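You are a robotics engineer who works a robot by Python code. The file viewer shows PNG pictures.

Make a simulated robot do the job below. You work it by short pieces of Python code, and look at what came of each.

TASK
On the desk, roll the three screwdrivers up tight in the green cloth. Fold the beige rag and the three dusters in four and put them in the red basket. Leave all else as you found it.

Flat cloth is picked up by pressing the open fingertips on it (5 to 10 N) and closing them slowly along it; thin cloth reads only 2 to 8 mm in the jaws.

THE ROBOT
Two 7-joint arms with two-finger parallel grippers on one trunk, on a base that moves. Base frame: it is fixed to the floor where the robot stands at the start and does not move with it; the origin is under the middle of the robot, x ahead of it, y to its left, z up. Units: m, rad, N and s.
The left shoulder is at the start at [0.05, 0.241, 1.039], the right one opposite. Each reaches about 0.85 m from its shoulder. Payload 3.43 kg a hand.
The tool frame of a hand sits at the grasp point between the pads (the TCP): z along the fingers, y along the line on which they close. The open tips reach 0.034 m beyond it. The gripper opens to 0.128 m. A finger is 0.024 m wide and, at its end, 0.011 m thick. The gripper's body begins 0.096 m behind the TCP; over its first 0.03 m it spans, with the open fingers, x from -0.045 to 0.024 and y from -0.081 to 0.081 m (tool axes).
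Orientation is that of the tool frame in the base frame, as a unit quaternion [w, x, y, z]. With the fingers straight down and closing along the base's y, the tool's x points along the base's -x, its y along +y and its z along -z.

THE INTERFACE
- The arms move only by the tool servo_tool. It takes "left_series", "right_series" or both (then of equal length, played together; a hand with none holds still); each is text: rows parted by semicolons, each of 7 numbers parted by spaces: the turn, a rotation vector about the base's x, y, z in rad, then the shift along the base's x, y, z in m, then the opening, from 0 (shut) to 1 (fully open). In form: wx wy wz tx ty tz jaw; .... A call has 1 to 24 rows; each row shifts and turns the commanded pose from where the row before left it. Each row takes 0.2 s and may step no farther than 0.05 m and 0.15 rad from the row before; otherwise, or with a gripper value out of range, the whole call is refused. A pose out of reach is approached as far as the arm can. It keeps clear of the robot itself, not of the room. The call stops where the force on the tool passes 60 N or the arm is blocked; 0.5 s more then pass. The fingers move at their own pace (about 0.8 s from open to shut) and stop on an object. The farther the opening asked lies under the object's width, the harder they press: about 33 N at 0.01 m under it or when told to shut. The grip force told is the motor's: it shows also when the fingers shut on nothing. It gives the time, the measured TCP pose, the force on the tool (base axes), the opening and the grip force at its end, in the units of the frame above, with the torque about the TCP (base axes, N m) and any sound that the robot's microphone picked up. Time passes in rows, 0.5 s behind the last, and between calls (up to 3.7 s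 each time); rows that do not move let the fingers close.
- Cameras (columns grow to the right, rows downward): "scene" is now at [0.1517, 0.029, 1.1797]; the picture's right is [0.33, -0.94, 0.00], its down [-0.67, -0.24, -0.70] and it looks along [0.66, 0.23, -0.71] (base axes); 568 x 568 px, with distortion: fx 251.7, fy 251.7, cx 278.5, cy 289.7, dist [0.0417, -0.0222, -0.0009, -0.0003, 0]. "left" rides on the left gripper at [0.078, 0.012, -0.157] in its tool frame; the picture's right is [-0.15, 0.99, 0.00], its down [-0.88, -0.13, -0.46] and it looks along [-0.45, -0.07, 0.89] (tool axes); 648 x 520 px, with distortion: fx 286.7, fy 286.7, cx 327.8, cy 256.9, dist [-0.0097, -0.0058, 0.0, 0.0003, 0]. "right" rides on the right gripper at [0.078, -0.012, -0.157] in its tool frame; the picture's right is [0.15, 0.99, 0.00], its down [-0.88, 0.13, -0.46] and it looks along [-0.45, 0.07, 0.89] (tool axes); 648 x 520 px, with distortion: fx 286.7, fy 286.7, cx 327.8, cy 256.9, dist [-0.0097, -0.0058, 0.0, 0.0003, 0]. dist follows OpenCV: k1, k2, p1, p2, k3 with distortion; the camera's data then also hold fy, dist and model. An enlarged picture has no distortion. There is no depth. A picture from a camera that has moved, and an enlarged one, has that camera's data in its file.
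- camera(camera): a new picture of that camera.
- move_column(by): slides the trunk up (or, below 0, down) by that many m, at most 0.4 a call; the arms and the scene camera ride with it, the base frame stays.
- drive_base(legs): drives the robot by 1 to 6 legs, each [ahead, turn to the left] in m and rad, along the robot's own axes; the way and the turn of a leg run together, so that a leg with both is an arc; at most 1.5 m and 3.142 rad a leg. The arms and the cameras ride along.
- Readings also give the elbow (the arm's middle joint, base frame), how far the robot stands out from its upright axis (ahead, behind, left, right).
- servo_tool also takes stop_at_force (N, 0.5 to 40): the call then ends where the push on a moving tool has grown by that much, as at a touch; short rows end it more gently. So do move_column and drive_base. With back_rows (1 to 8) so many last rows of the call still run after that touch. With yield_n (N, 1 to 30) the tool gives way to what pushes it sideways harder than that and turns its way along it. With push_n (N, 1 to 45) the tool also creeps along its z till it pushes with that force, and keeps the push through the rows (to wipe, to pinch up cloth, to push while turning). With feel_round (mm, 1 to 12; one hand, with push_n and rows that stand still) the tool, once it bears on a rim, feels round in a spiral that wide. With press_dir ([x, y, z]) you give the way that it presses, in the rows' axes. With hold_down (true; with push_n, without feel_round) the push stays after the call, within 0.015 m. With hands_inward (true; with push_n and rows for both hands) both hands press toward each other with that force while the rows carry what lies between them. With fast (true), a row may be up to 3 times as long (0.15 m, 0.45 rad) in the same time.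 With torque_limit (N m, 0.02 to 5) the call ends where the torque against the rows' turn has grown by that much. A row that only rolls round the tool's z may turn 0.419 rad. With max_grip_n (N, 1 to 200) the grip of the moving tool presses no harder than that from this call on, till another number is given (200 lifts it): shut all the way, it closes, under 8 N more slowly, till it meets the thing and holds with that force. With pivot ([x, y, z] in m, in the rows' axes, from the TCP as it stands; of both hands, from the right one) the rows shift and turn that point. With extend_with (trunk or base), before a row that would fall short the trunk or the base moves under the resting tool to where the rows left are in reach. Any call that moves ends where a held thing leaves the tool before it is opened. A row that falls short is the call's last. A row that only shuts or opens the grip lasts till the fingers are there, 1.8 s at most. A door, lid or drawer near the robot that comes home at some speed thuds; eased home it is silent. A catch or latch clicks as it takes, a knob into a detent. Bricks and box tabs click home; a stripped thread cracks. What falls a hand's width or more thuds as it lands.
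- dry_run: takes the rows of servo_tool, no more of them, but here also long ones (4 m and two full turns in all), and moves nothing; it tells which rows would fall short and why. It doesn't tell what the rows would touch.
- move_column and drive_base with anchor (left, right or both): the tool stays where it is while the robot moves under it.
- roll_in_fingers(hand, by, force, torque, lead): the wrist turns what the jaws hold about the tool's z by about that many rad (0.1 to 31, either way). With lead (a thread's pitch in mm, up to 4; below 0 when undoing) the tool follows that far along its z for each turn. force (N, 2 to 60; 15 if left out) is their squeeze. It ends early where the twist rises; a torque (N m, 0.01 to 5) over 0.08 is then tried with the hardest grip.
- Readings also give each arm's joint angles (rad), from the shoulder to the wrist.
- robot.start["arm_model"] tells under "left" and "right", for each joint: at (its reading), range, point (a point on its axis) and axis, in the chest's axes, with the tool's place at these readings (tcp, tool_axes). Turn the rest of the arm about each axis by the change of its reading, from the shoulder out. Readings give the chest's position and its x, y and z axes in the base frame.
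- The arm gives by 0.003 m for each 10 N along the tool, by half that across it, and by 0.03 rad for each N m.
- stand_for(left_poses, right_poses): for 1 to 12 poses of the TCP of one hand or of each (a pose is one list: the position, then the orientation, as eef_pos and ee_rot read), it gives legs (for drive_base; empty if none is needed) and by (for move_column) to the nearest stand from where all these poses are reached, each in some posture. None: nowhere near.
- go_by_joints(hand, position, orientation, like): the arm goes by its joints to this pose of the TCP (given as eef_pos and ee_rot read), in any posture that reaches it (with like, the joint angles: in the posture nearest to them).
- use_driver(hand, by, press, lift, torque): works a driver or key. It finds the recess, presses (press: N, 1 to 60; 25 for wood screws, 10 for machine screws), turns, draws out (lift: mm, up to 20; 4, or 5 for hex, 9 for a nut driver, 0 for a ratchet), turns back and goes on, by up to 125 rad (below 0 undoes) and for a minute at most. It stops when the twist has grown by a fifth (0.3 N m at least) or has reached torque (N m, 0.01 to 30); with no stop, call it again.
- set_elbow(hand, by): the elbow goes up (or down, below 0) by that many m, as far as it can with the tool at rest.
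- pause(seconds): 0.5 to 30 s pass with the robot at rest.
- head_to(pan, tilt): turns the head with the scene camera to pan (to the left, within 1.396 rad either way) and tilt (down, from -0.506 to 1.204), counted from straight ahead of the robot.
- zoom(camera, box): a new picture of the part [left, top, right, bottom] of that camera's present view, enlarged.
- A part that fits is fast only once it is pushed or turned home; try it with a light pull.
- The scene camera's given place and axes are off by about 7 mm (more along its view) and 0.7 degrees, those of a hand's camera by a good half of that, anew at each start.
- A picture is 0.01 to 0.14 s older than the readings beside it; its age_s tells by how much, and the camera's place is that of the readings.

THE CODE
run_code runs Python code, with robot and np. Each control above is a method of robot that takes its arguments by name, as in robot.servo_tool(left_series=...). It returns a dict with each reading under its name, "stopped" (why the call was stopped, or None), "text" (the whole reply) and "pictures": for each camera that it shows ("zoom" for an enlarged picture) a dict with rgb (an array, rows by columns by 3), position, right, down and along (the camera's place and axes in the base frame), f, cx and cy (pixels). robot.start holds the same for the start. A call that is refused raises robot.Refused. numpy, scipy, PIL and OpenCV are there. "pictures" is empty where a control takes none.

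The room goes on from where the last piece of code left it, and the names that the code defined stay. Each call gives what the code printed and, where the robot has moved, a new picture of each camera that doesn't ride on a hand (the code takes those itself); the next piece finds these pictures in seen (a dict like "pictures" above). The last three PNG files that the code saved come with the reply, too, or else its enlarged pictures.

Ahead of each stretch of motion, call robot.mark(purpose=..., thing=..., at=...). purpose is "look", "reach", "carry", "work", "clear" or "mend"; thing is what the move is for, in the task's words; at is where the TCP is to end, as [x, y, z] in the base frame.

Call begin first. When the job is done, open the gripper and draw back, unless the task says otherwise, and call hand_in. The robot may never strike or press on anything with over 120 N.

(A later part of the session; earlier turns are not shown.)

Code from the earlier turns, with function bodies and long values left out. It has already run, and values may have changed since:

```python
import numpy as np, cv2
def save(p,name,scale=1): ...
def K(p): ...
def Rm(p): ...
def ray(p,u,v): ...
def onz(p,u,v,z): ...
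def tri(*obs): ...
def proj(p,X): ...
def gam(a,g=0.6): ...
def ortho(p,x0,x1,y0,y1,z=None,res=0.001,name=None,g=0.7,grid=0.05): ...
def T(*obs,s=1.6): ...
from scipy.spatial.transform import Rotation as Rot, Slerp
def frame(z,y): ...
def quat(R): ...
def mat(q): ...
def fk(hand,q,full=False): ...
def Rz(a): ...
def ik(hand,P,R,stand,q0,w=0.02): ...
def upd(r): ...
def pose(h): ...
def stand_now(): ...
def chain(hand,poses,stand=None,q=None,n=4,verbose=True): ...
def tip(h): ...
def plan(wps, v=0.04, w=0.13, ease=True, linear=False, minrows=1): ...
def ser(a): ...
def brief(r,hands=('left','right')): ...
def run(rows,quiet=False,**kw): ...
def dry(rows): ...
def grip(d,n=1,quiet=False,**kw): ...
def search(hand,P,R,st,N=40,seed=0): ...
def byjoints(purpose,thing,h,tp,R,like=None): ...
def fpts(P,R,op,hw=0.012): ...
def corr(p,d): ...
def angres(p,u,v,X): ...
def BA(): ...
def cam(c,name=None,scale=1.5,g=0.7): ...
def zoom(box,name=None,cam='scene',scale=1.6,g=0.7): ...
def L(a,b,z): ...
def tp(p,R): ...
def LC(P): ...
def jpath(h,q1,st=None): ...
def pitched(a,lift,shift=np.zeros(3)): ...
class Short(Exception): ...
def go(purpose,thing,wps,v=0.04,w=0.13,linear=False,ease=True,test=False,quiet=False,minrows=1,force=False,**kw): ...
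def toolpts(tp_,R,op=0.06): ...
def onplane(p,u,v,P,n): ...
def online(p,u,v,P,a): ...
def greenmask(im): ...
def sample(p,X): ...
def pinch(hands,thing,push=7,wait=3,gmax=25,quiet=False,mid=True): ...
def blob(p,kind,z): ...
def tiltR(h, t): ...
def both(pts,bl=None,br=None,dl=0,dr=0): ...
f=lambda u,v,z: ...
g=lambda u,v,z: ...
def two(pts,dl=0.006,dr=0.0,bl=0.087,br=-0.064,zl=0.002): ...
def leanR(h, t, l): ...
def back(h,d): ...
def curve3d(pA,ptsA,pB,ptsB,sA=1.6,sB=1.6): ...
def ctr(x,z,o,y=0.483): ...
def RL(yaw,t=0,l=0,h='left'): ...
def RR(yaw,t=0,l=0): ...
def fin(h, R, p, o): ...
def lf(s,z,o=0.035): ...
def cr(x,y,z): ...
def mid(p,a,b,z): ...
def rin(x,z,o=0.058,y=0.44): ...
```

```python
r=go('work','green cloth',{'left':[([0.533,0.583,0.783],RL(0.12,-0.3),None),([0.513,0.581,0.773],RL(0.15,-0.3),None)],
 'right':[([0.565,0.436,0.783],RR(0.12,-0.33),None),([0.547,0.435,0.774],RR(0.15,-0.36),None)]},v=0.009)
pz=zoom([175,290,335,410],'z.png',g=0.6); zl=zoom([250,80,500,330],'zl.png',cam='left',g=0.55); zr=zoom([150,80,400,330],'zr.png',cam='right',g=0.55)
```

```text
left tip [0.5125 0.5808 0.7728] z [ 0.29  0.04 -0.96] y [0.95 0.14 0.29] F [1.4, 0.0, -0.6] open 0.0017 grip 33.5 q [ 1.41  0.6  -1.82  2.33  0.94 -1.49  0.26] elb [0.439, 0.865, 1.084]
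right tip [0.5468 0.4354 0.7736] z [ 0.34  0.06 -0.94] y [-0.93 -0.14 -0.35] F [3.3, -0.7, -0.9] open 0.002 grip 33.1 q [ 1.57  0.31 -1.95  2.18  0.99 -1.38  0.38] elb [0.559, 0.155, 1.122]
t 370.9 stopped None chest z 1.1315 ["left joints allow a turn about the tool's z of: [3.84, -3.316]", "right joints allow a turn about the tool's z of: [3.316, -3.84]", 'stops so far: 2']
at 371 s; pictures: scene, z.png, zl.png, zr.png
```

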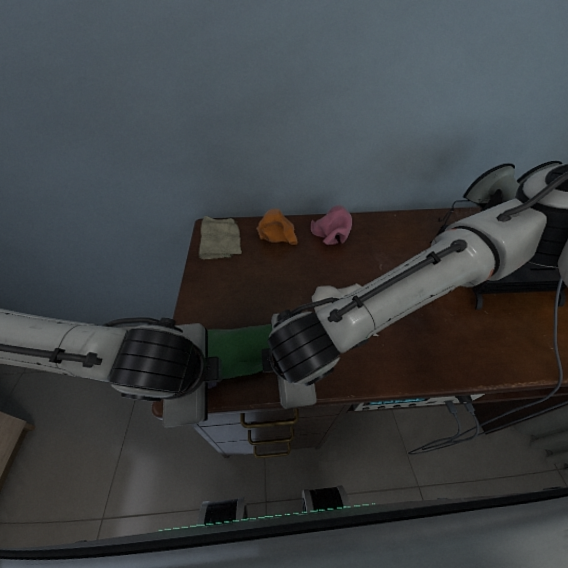

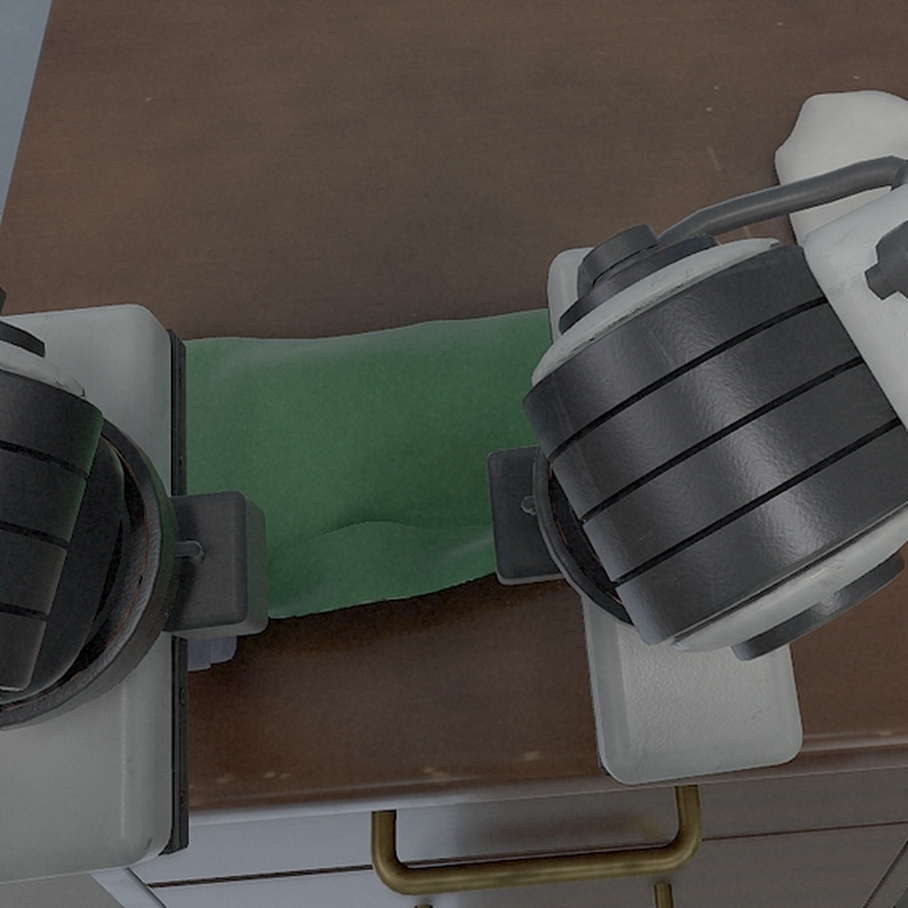

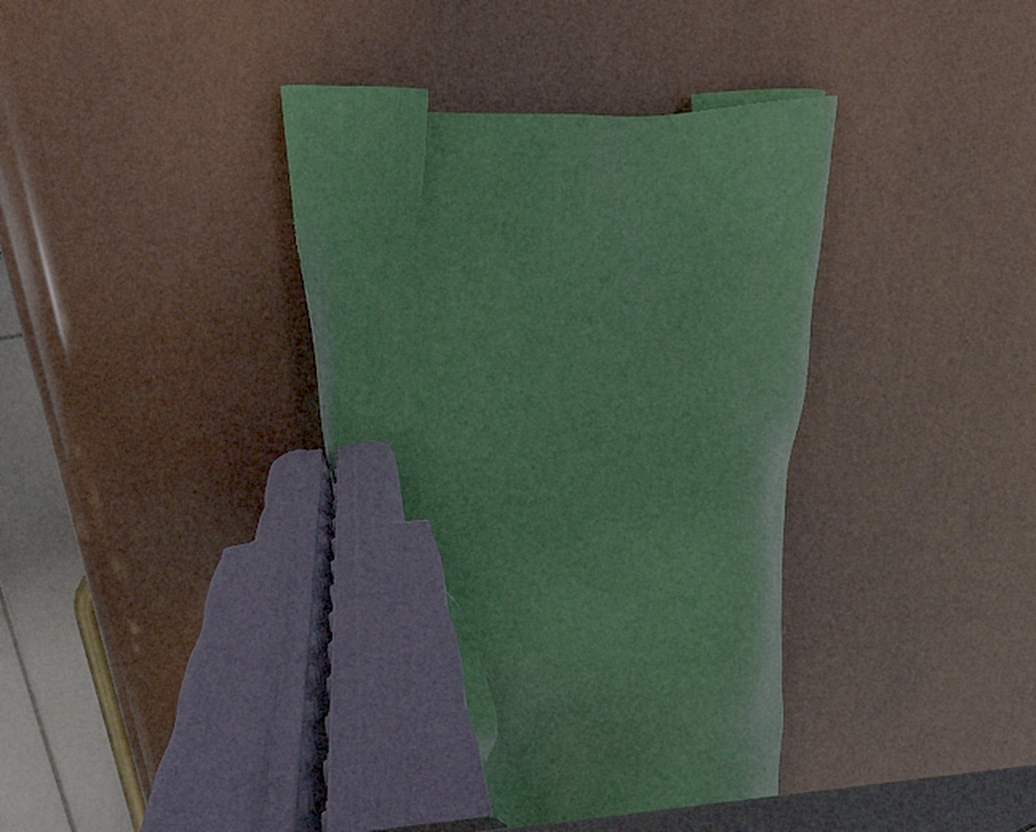

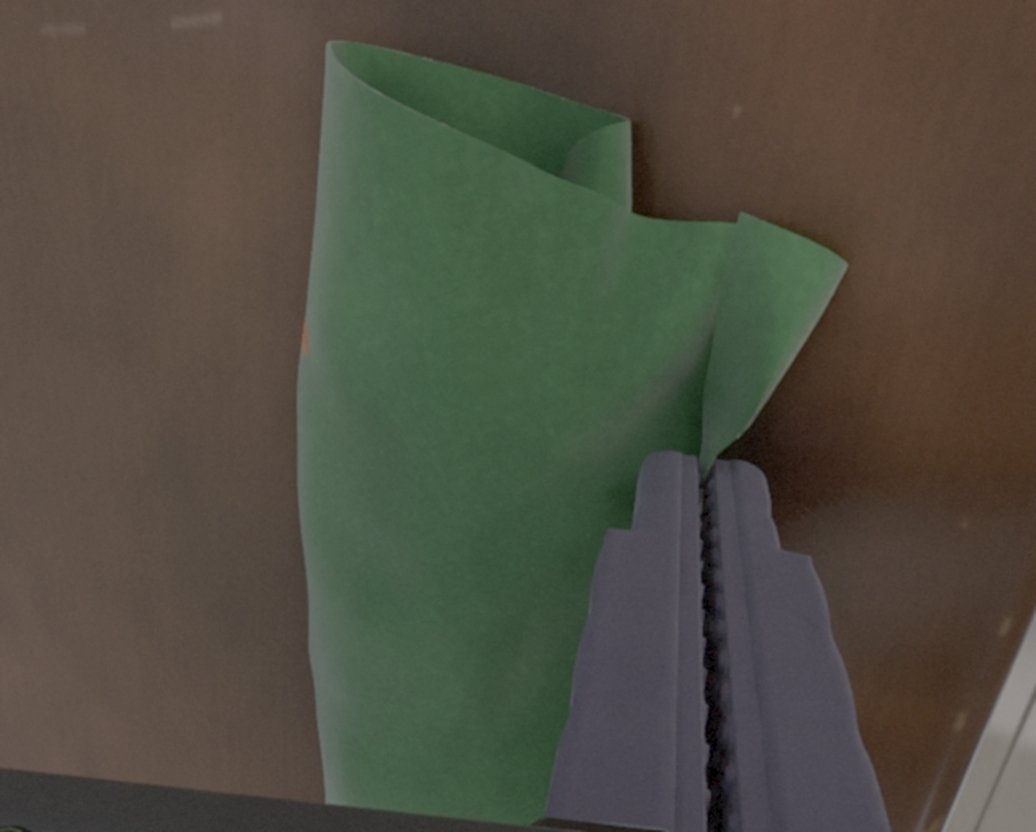

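```python
f=lambda p,u,v,z: onz(p,u/1.6,v/1.6,z).round(4)
print('R front',f(zr,330,42,0.77),f(zr,300,400,0.782),f(zr,320,750,0.782),'R rear fold',f(zr,630,118,0.768),'R hemfold',f(zr,848,265,0.772),'corner',f(zr,740,213,0.78))
print('L front',f(zl,836,96,0.768),f(zl,805,400,0.77),f(zl,782,700,0.778),'L hemfold',f(zl,281,85,0.768),'corner',f(zl,429,90,0.77),'flap corner',f(zl,692,95,0.768))
print('front',[f(pz,u,v,0.79) for u,v in ((200,337),(320,336),(430,321),(540,309))])
print('hem fold',[f(pz,u,v,0.772) for u,v in ((275,617),(380,601),(490,574))],'hem edge',[f(pz,u,v,0.78) for u,v in ((300,542),(370,521),(480,526))])
```

```text
R front [0.6527 0.3729 0.77  ] [0.6424 0.4464 0.782 ] [0.6254 0.5444 0.782 ] R rear fold [0.5845 0.3674 0.768 ] R hemfold [0.5337 0.3781 0.772 ] corner [0.5543 0.3751 0.78  ]
L front [0.6272 0.6579 0.768 ] [0.6325 0.5919 0.77  ] [0.6366 0.5103 0.778 ] L hemfold [0.505  0.6591 0.768 ] corner [0.5328 0.6584 0.77  ] flap corner [0.5912 0.6579 0.768 ]
front [array([0.6172, 0.599 , 0.79  ]), array([0.6188, 0.5526, 0.79  ]), array([0.6266, 0.5106, 0.79  ]), array([0.6332, 0.4677, 0.79  ])]
hem fold [array([0.5153, 0.5562, 0.772 ]), array([0.5219, 0.52  , 0.772 ]), array([0.5326, 0.4817, 0.772 ])] hem edge [array([0.5395, 0.5499, 0.78  ]), array([0.548 , 0.5258, 0.78  ]), array([0.5471, 0.4859, 0.78  ])]
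at 371 s; pictures: none, as the robot has not moved
```

```python
tl,tr=tip('left'),tip('right')
grip({'left':0.03,'right':0.03},quiet=True,max_grip_n=200)
r=go('reach','green cloth roll',{'left':[(tl+[-0.008,0,0.025],None,0.04),([0.55,0.575,0.84],RL(0.13,-0.12,0.15),0.075),([0.594,0.572,0.84],RL(0.13,0,0.27),0.085)],
 'right':[(tr+[-0.008,0,0.025],None,0.045),([0.575,0.445,0.84],RR(0.13,-0.12,0.15),0.085),([0.608,0.45,0.84],RR(0.13,0,0.22),0.10)]},v=[0.018,0.035,0.025])
pz=zoom([175,290,335,400],'z.png',g=0.5); zl=zoom([190,80,470,360],'zl.png',cam='left',g=0.5); zr=zoom([190,80,470,360],'zr.png',cam='right',g=0.5)
```

```text
left tip [0.5947 0.5719 0.8407] z [ 0.04 -0.27 -0.96] y [0.99 0.13 0.  ] F [-0.3, 1.7, -0.6] open 0.0835 grip 0.0 q [ 1.46  0.72 -1.53  1.89  1.58 -1.31 -0.41] elb [0.418, 0.894, 1.105]
right tip [0.608  0.45   0.8406] z [-0.03  0.22 -0.97] y [-0.99 -0.13 -0.  ] F [0.7, -0.1, -1.0] open 0.0998 grip 0.0 q [ 1.58  0.5  -1.67  1.79  1.62 -1.26 -0.31] elb [0.546, 0.099, 1.133]
t 373.9 stopped None chest z 1.1316 ["left joints allow a turn about the tool's z of: [2.443, -3.316]", "right joints allow a turn about the tool's z of: [3.316, -2.618]", 'stops so far: 2']
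at 374 s; pictures: scene, z.png, zl.png, zr.png
```

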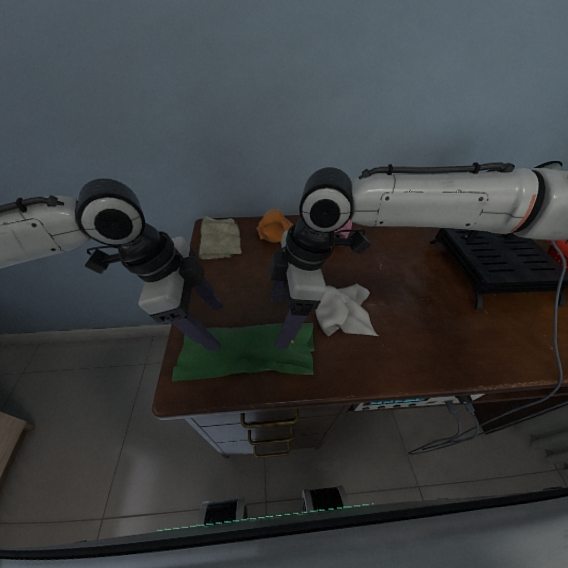

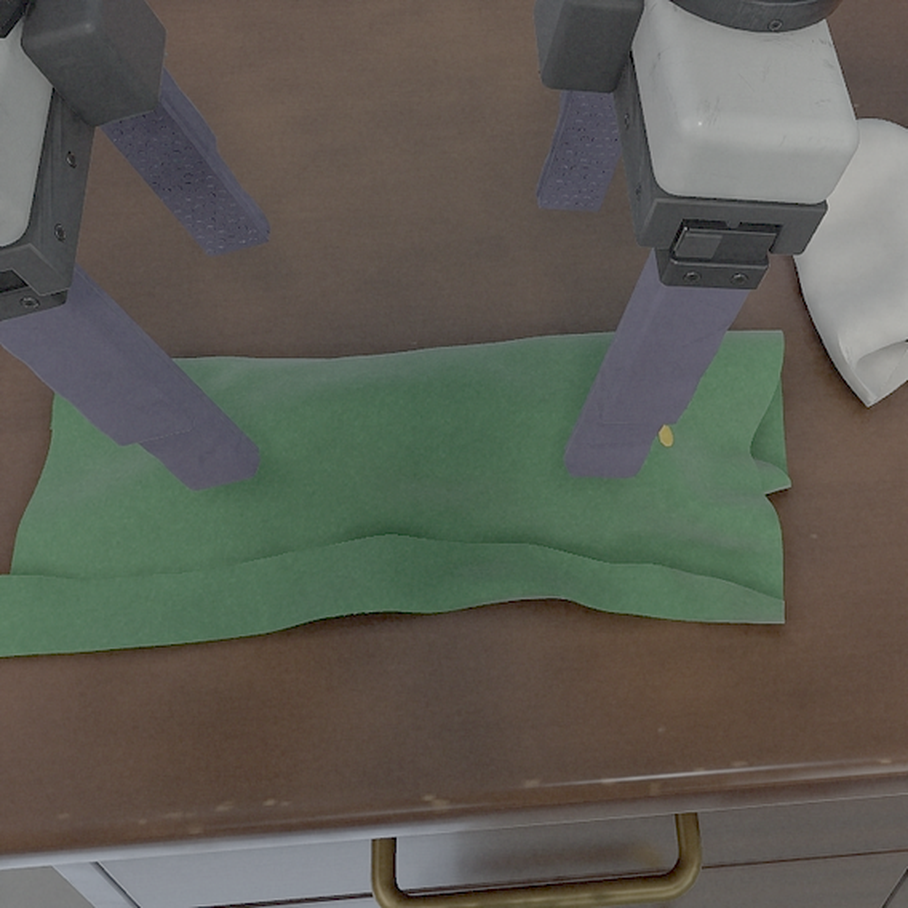

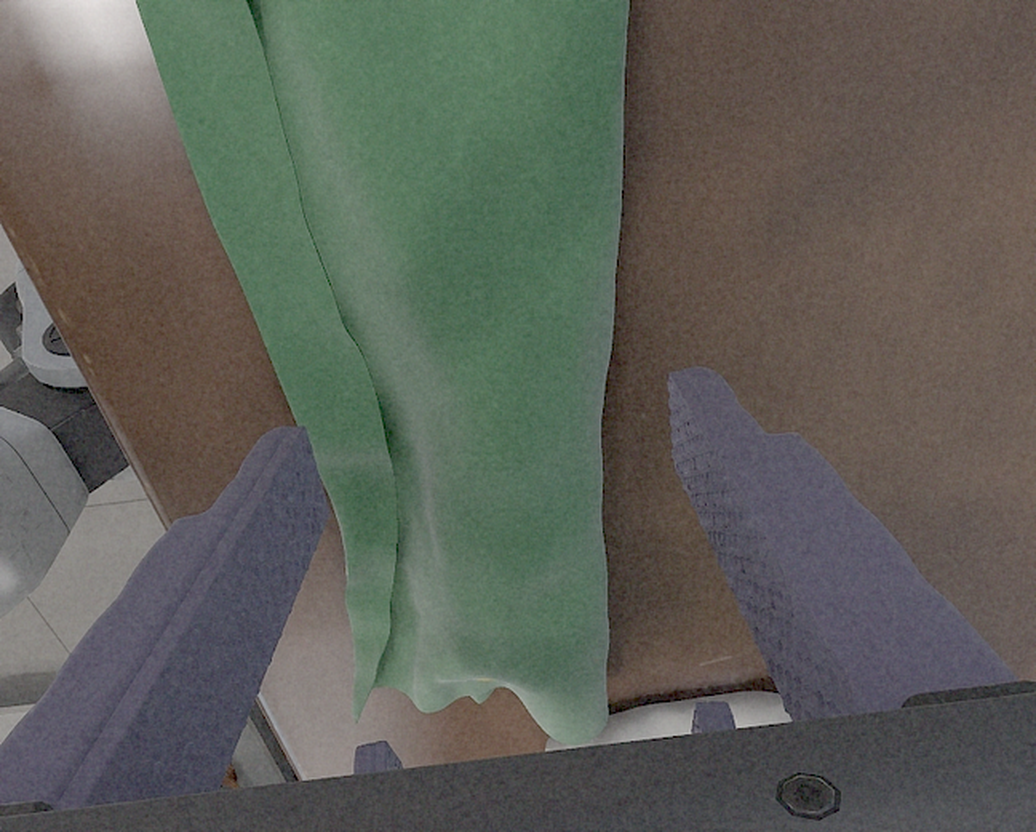

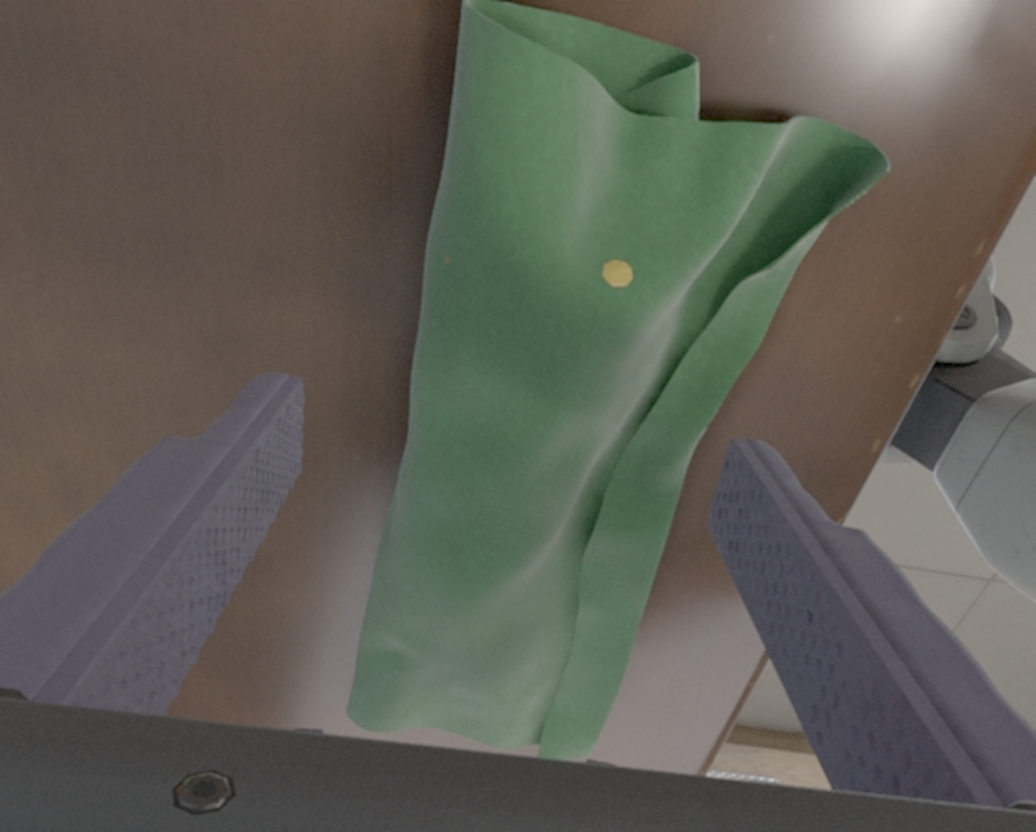

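```python
print('ydot',T((pz,666,435),(zr,618,273)))
hemS=[(0,574),(100,577),(200,572),(270,557),(330,541),(390,534),(450,543),(520,543),(590,560),(660,565),(730,582),(783,600)]
print('hem L');_=curve3d(zl,[(262,50),(285,140),(305,220),(345,325),(378,400),(395,500),(390,620)],pz,hemS)
print('hem R');_=curve3d(zr,[(790,255),(740,285),(690,350),(640,425),(605,495),(583,560),(575,640)],pz,hemS)
frS=[(180,357),(260,358),(340,357),(420,349),(520,339),(610,332),(730,330),(783,331)]
print('front L');_=curve3d(zl,[(626,50),(622,200),(612,350),(602,430),(605,540)],pz,frS)
print('front R');_=curve3d(zr,[(445,160),(425,280),(412,380),(400,480),(375,570)],pz,frS)
print('fold',[f(pz,u,v,0.766) for u,v in ((100,651),(260,633),(350,613),(450,611),(550,598),(650,616),(783,623))])
```

```text
ydot (array([0.5895, 0.4184, 0.7928]), [0.0005, 0.0005])
hem L
[0.5418 0.6394 0.764 ] 1.2
[0.543  0.6174 0.7625] 1.1
[0.5447 0.5961 0.764 ] 0.8
[0.5513 0.5632 0.765 ] 0.6
[0.5582 0.5354 0.7655] 0.8
[0.5589 0.4897 0.7635] 0.4
[0.5504 0.4274 0.7675] 0.3
hem R
[0.5423 0.4053 0.7775] 0.4
[0.5489 0.4199 0.7695] 0.6
[0.553  0.4458 0.7645] 0.5
[0.5582 0.4762 0.765 ] 0.4
[0.5595 0.5079 0.7645] 0.5
[0.5579 0.5378 0.767 ] 0.6
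[0.5461 0.583  0.7645] 0.6
front L
[0.6343 0.635  0.755 ] 27.7
[0.634  0.6008 0.7685] 0.3
[0.6342 0.554  0.77  ] 0.4
[0.6313 0.5296 0.779 ] 0.3
[0.6344 0.4849 0.7845] 0.5
front R
[0.6399 0.4048 0.7865] 0.5
[0.6383 0.4369 0.787 ] 0.2
[0.6356 0.4692 0.786 ] 0.2
[0.6321 0.5091 0.783 ] 0.3
[0.6333 0.5624 0.7715] 0.4
fold [array([0.514 , 0.6191, 0.766 ]), array([0.5218, 0.5636, 0.766 ]), array([0.5299, 0.5324, 0.766 ]), array([0.5315, 0.4964, 0.766 ]), array([0.5372, 0.4604, 0.766 ]), array([0.5313, 0.4241, 0.766 ]), array([0.5299, 0.3763, 0.766 ])]
at 374 s; pictures: none, as the robot has not moved
```

```python
cR=np.array([0.604,0.452,0]); cL=np.array([0.598,0.556,0]); RRc=RR(0.08,0,0.2); RLc=RL(0.08,0,0.25)
go('reach','green cloth roll',{'left':[(cL+[0,0.008,0.80],RLc,0.082),(cL+[0,0,0.7695],RLc,0.08)],'right':[(cR+[0,-0.005,0.80],RRc,0.088),(cR+[0,0,0.7695],RRc,0.084)]},v=[0.02,0.012],quiet=True)
r=grip({'left':0,'right':0},max_grip_n=16)
zl=zoom([190,80,470,360],'zl.png',cam='left',g=0.5); zr=zoom([190,80,470,360],'zr.png',cam='right',g=0.5); pz=zoom([175,290,335,400],'z.png',g=0.5)
```

```text
left tip [0.5978 0.5566 0.7689] z [ 0.02 -0.24 -0.97] y [ 1.    0.08 -0.  ] F [1.8, 2.9, 0.9] open 0.0451 grip 12.5 q [ 1.36  0.63 -1.63  1.79  1.47 -1.21 -0.45] elb [0.432, 0.872, 1.077]
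right tip [0.6036 0.4519 0.7691] z [-0.02  0.19 -0.98] y [-1.   -0.09  0.  ] F [-0.6, -1.4, -0.3] open 0.0621 grip 13.6 q [ 1.48  0.45 -1.77  1.75  1.49 -1.16 -0.24] elb [0.548, 0.113, 1.102]
t 378.0 stopped None chest z 1.1335 ["left joints allow a turn about the tool's z of: [2.443, -3.491]", "right joints allow a turn about the tool's z of: [3.316, -2.618]", 'stops so far: 2']
at 378 s; pictures: scene, zl.png, zr.png, z.png
```

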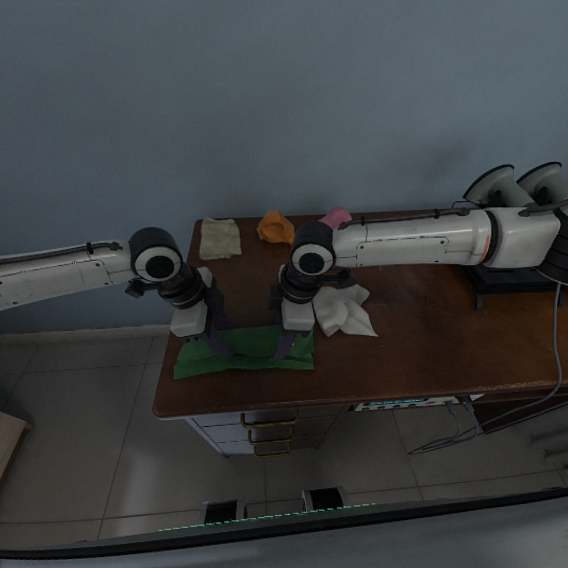

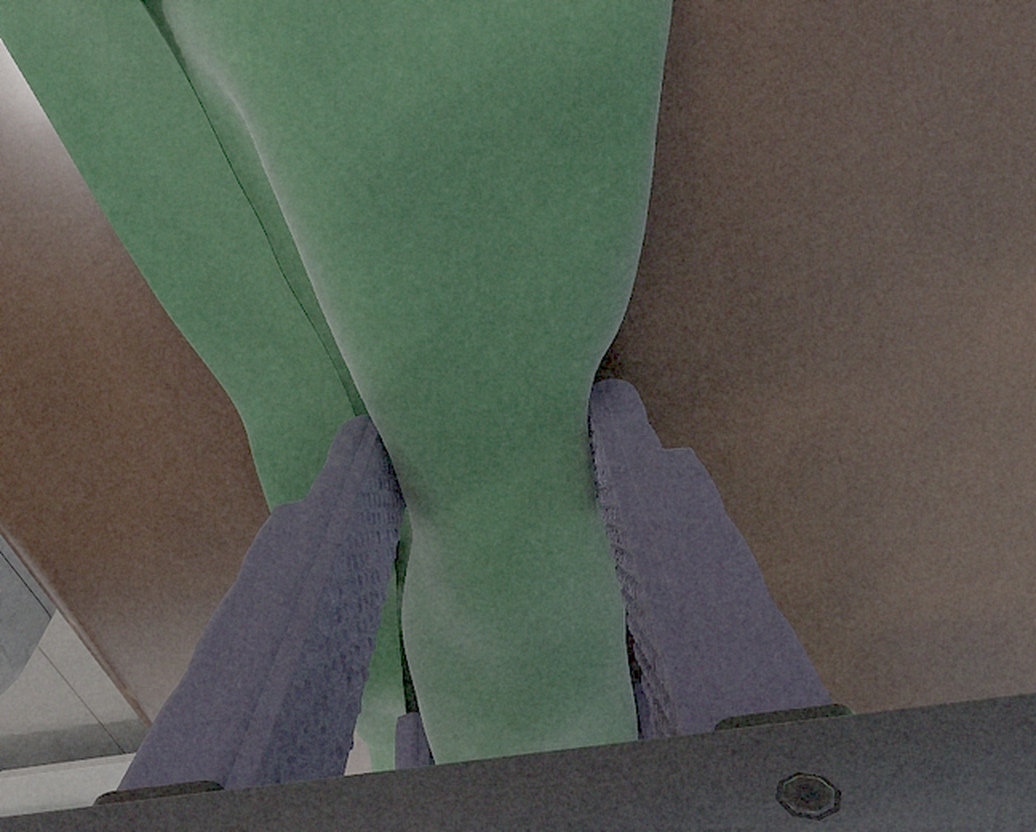

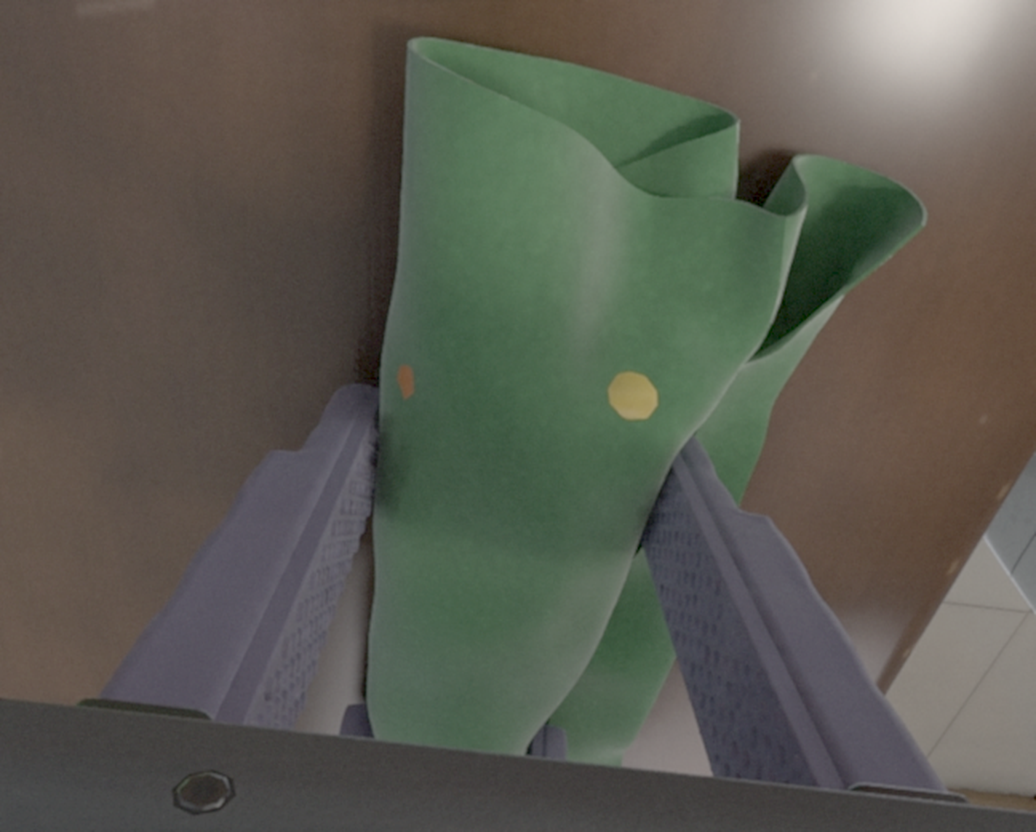

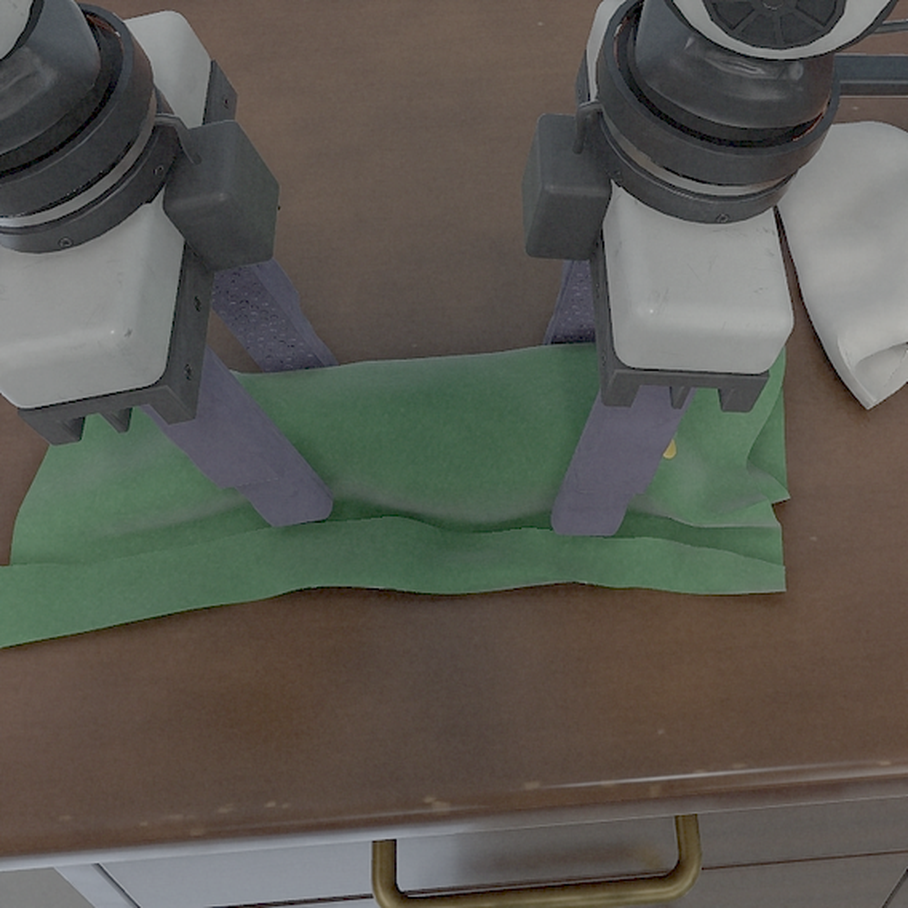

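```python
def rigid(offs,piv=None):
    # same shift (and turn about v through piv) for both hands, from the poses as they stand
    out={}
    for h in ('left','right'):
        t0=tip(h); R0=pose(h)[1]; L_=[]
        for d,ang in offs:
            Q=Rot.from_rotvec(vv*ang).as_matrix(); p0=t0 if piv is None else piv
            L_.append((p0+Q@(t0-p0)+np.array(d),Q@R0,None))
        out[h]=L_
    return out
vv=Rz(0.08)@np.array([0,1.,0]); uu=Rz(0.08)@np.array([1.,0,0])
r=go('work','green cloth roll',rigid([(0.003*uu+[0,0,0.015],0),(0.03*uu+[0,0,0.055],0),(0.065*uu+[0,0,0.085],0)]),v=[0.008,0.018,0.018],max_grip_n=20)
zl=zoom([190,40,470,320],'zl.png',cam='left',g=0.5); zr=zoom([190,40,470,320],'zr.png',cam='right',g=0.5); pz=zoom([165,255,345,385],'z.png',g=0.5)
```

```text
left tip [0.6619 0.5615 0.8539] z [ 0.02 -0.24 -0.97] y [ 1.    0.08 -0.  ] F [-1.3, 1.4, -2.0] open 0.0442 grip 17.6 q [ 1.5   0.54 -1.52  1.55  1.65 -1.38 -0.6 ] elb [0.455, 0.849, 1.115]
right tip [0.6685 0.457  0.8543] z [-0.02  0.19 -0.98] y [-1.   -0.08  0.  ] F [0.5, -1.7, -2.2] open 0.0617 grip 18.0 q [ 1.6   0.4  -1.66  1.52  1.68 -1.32 -0.43] elb [0.554, 0.129, 1.14]
t 380.2 stopped None chest z 1.1339 ["left joints allow a turn about the tool's z of: [2.269, -3.665]", "right joints allow a turn about the tool's z of: [3.491, -2.443]", 'stops so far: 2']
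at 381 s; pictures: scene, zl.png, zr.png, z.png
```

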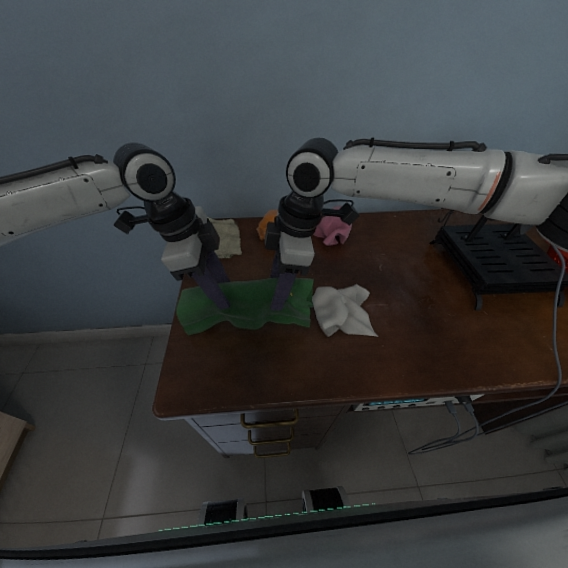

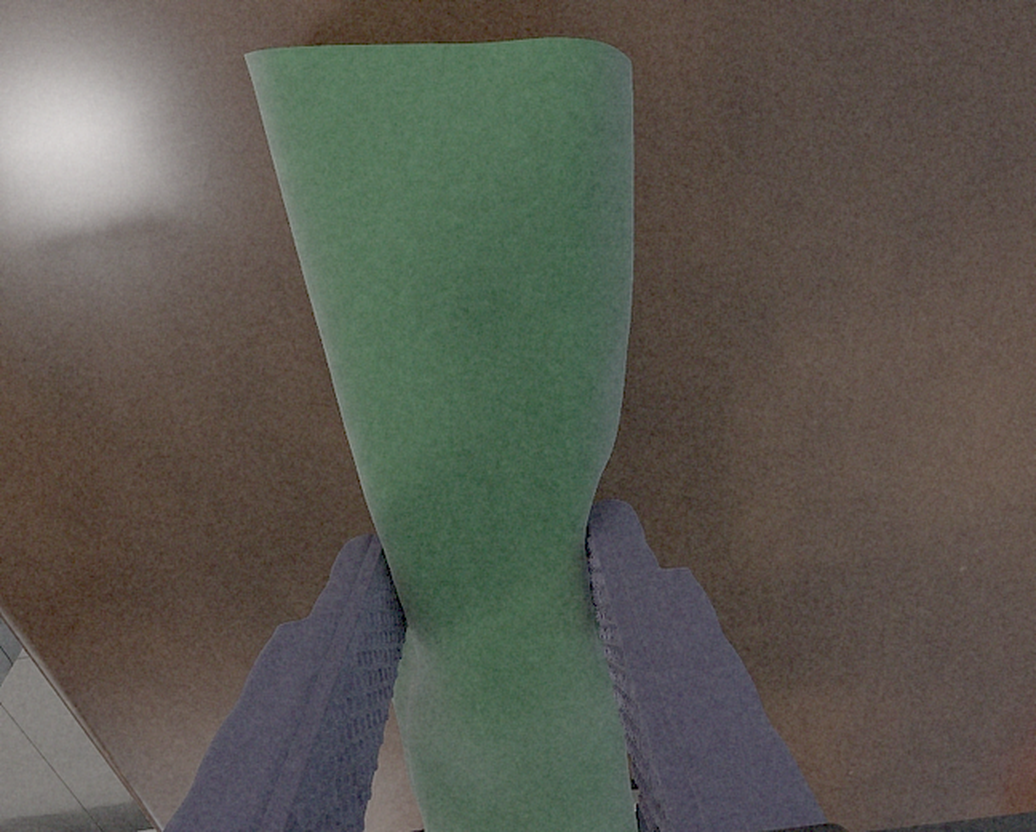

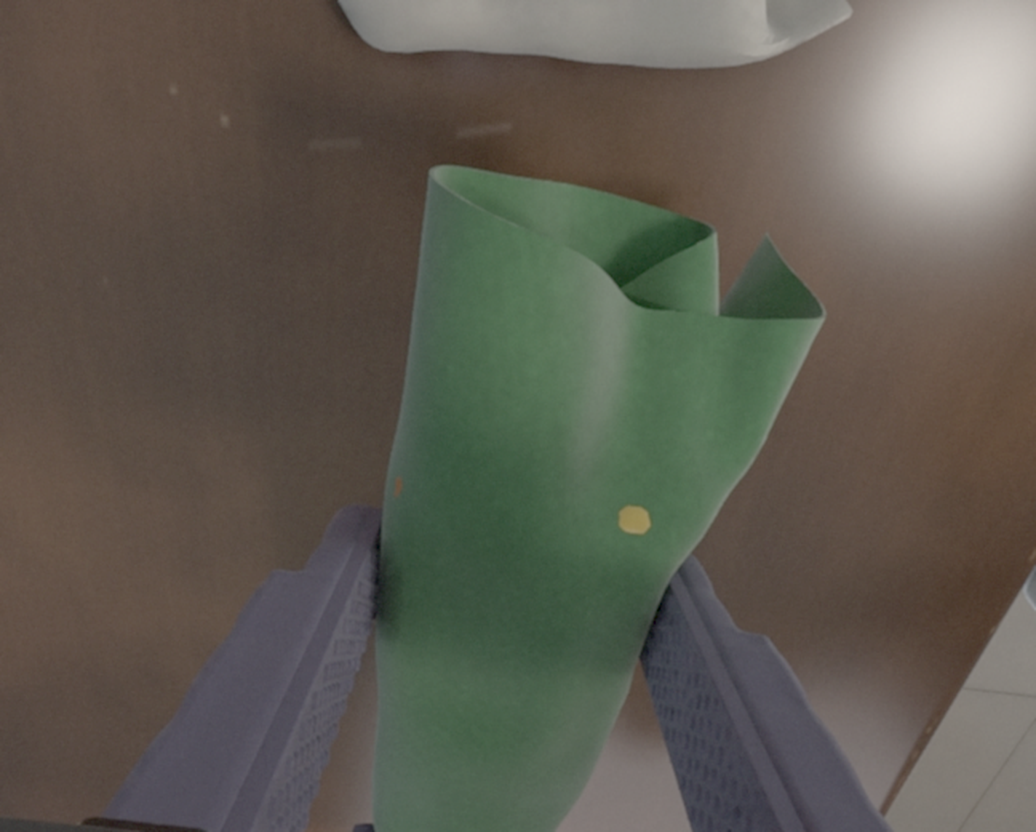

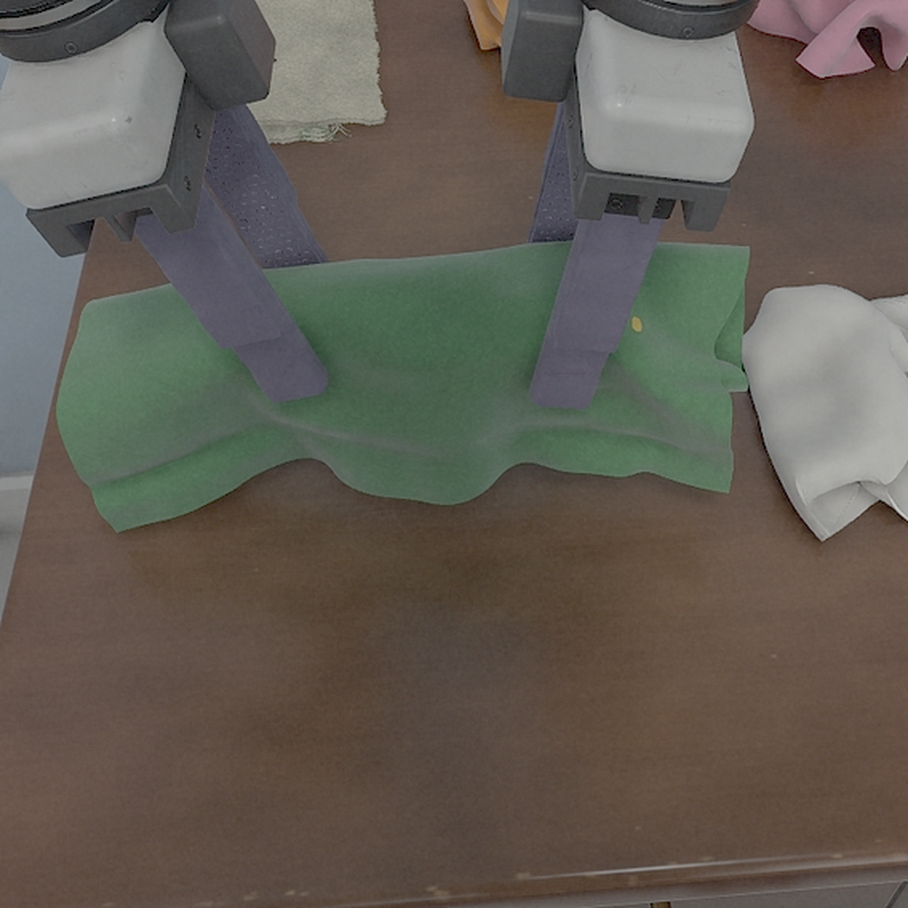

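```python
r=go('work','green cloth roll',rigid([(-0.008*uu+[0,0,-0.03],0),(-0.045*uu+[0,0,-0.055],0),(-0.09*uu+[0,0,-0.076],0),(-0.105*uu+[0,0,-0.083],0)]),v=[0.018,0.018,0.015,0.008])
zl=zoom([190,40,470,320],'zl.png',cam='left',g=0.5); zr=zoom([190,40,470,320],'zr.png',cam='right',g=0.5); pz=zoom([165,290,345,420],'z.png',g=0.5)
```

```text
left tip [0.5576 0.5528 0.771 ] z [ 0.02 -0.24 -0.97] y [ 1.    0.08 -0.  ] F [0.0, 0.2, -0.5] open 0.0435 grip 17.4 q [ 1.35  0.69 -1.64  1.96  1.41 -1.21 -0.33] elb [0.421, 0.885, 1.0769]
right tip [0.5644 0.4485 0.7716] z [-0.01  0.2  -0.98] y [-1.   -0.08 -0.  ] F [2.7, 0.4, -1.1] open 0.0615 grip 17.8 q [ 1.48  0.48 -1.79  1.91  1.43 -1.16 -0.09] elb [0.546, 0.103, 1.104]
t 383.5 stopped None chest z 1.1328 ["left joints allow a turn about the tool's z of: [2.618, -3.316]", "right joints allow a turn about the tool's z of: [3.142, -2.793]", 'stops so far: 2']
at 383 s; pictures: scene, zl.png, zr.png, z.png
```

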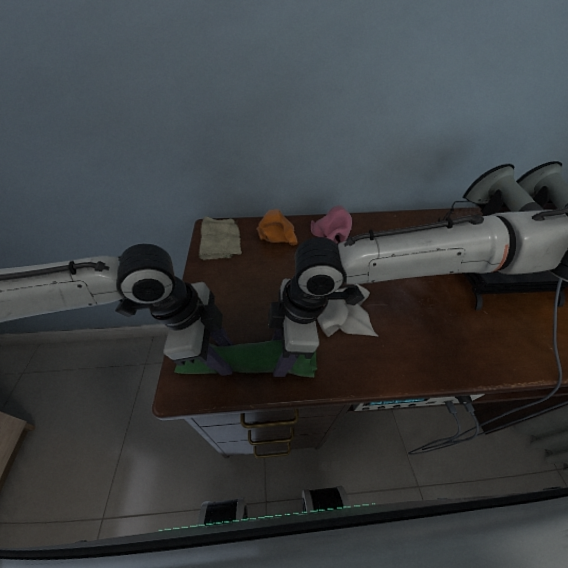

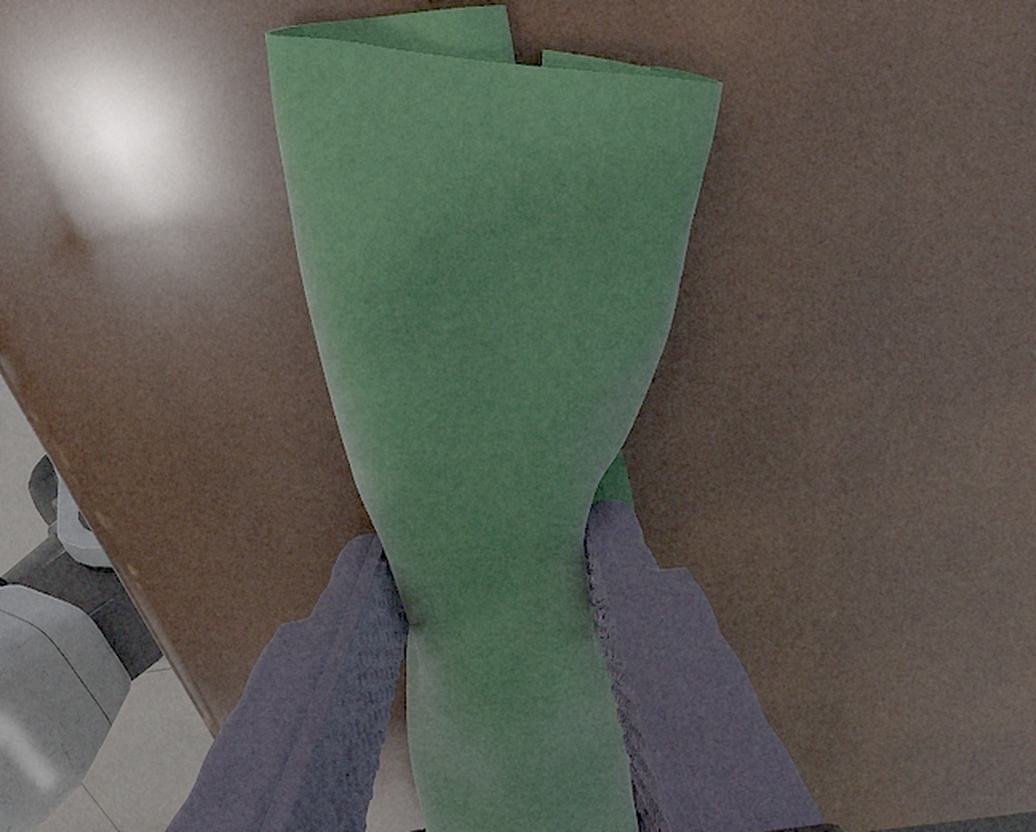

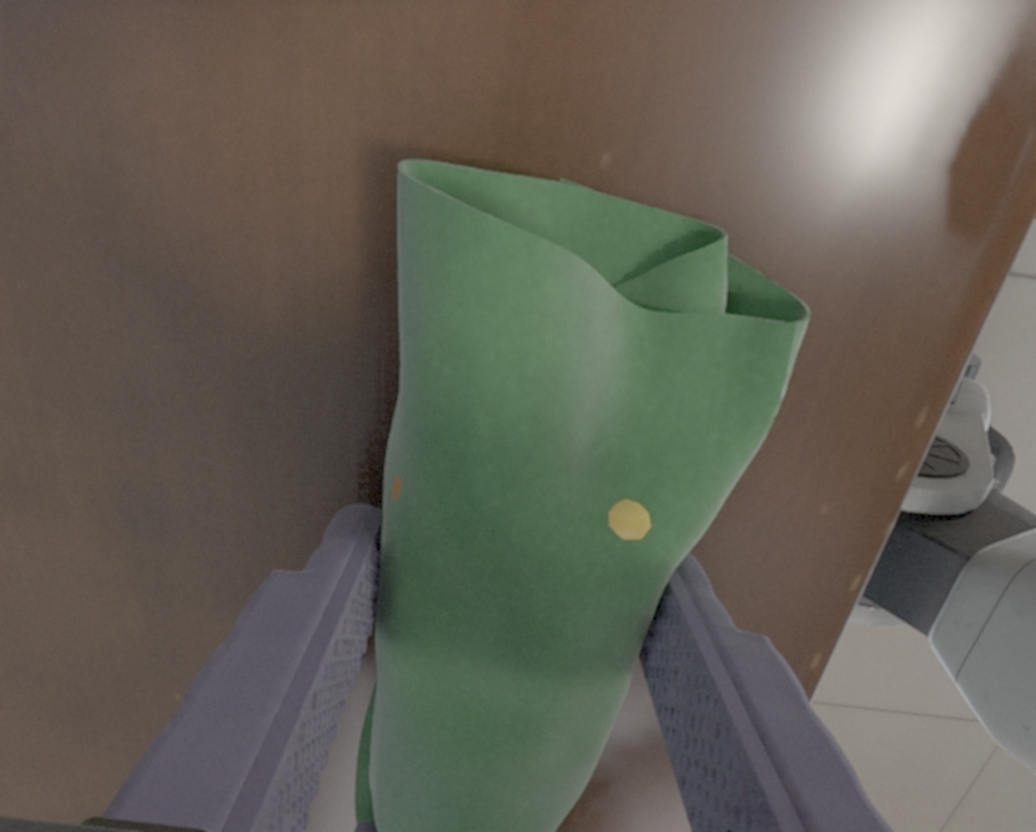

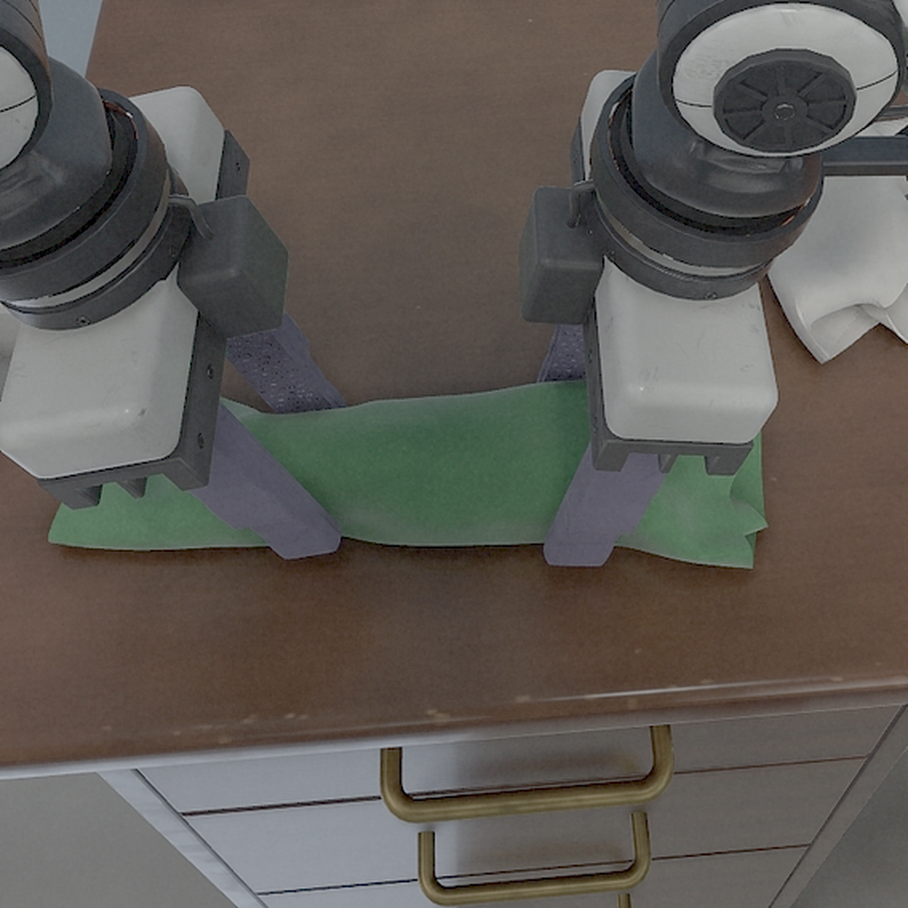

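```python
go('work','green cloth roll',rigid([([0,0,-0.0015],0)]),quiet=True)
tl,tr=tip('left'),tip('right')
grip({'left':0.06,'right':0.078},quiet=True,max_grip_n=200)
r=go('clear','green cloth roll',{'left':[(back('left',0.04),None,None),([0.60,0.66,0.90],RL(0.08,0,0.2),0.05)],'right':[(back('right',0.04),None,None),([0.61,0.33,0.90],RR(0.08,0,0.15),0.05)]},v=[0.018,0.04])
pz=zoom([165,305,345,410],'z.png',g=0.5); zl=zoom([170,150,400,380],'zl.png',cam='left',g=0.5); zr=zoom([270,170,480,380],'zr.png',cam='right',g=0.5)
```

```text
left tip [0.5998 0.6598 0.8998] z [ 0.02 -0.2  -0.98] y [ 1.    0.08 -0.  ] F [-0.1, 1.6, -0.6] open 0.0495 grip 0.0 q [ 1.58  0.88 -1.49  1.84  1.73 -1.49 -0.64] elb [0.383, 0.926, 1.137]
right tip [0.6098 0.3296 0.8996] z [-0.01  0.15 -0.99] y [-1.   -0.08 -0.  ] F [1.3, -0.3, 0.4] open 0.0496 grip 0.1 q [ 1.72  0.82 -1.64  1.95  1.74 -1.43 -0.41] elb [0.497, 0.012, 1.164]
t 387.3 stopped None chest z 1.1321 ["left joints allow a turn about the tool's z of: [2.269, -3.665]", "right joints allow a turn about the tool's z of: [3.491, -2.618]", 'stops so far: 2']
at 387 s; pictures: scene, z.png, zl.png, zr.png
```

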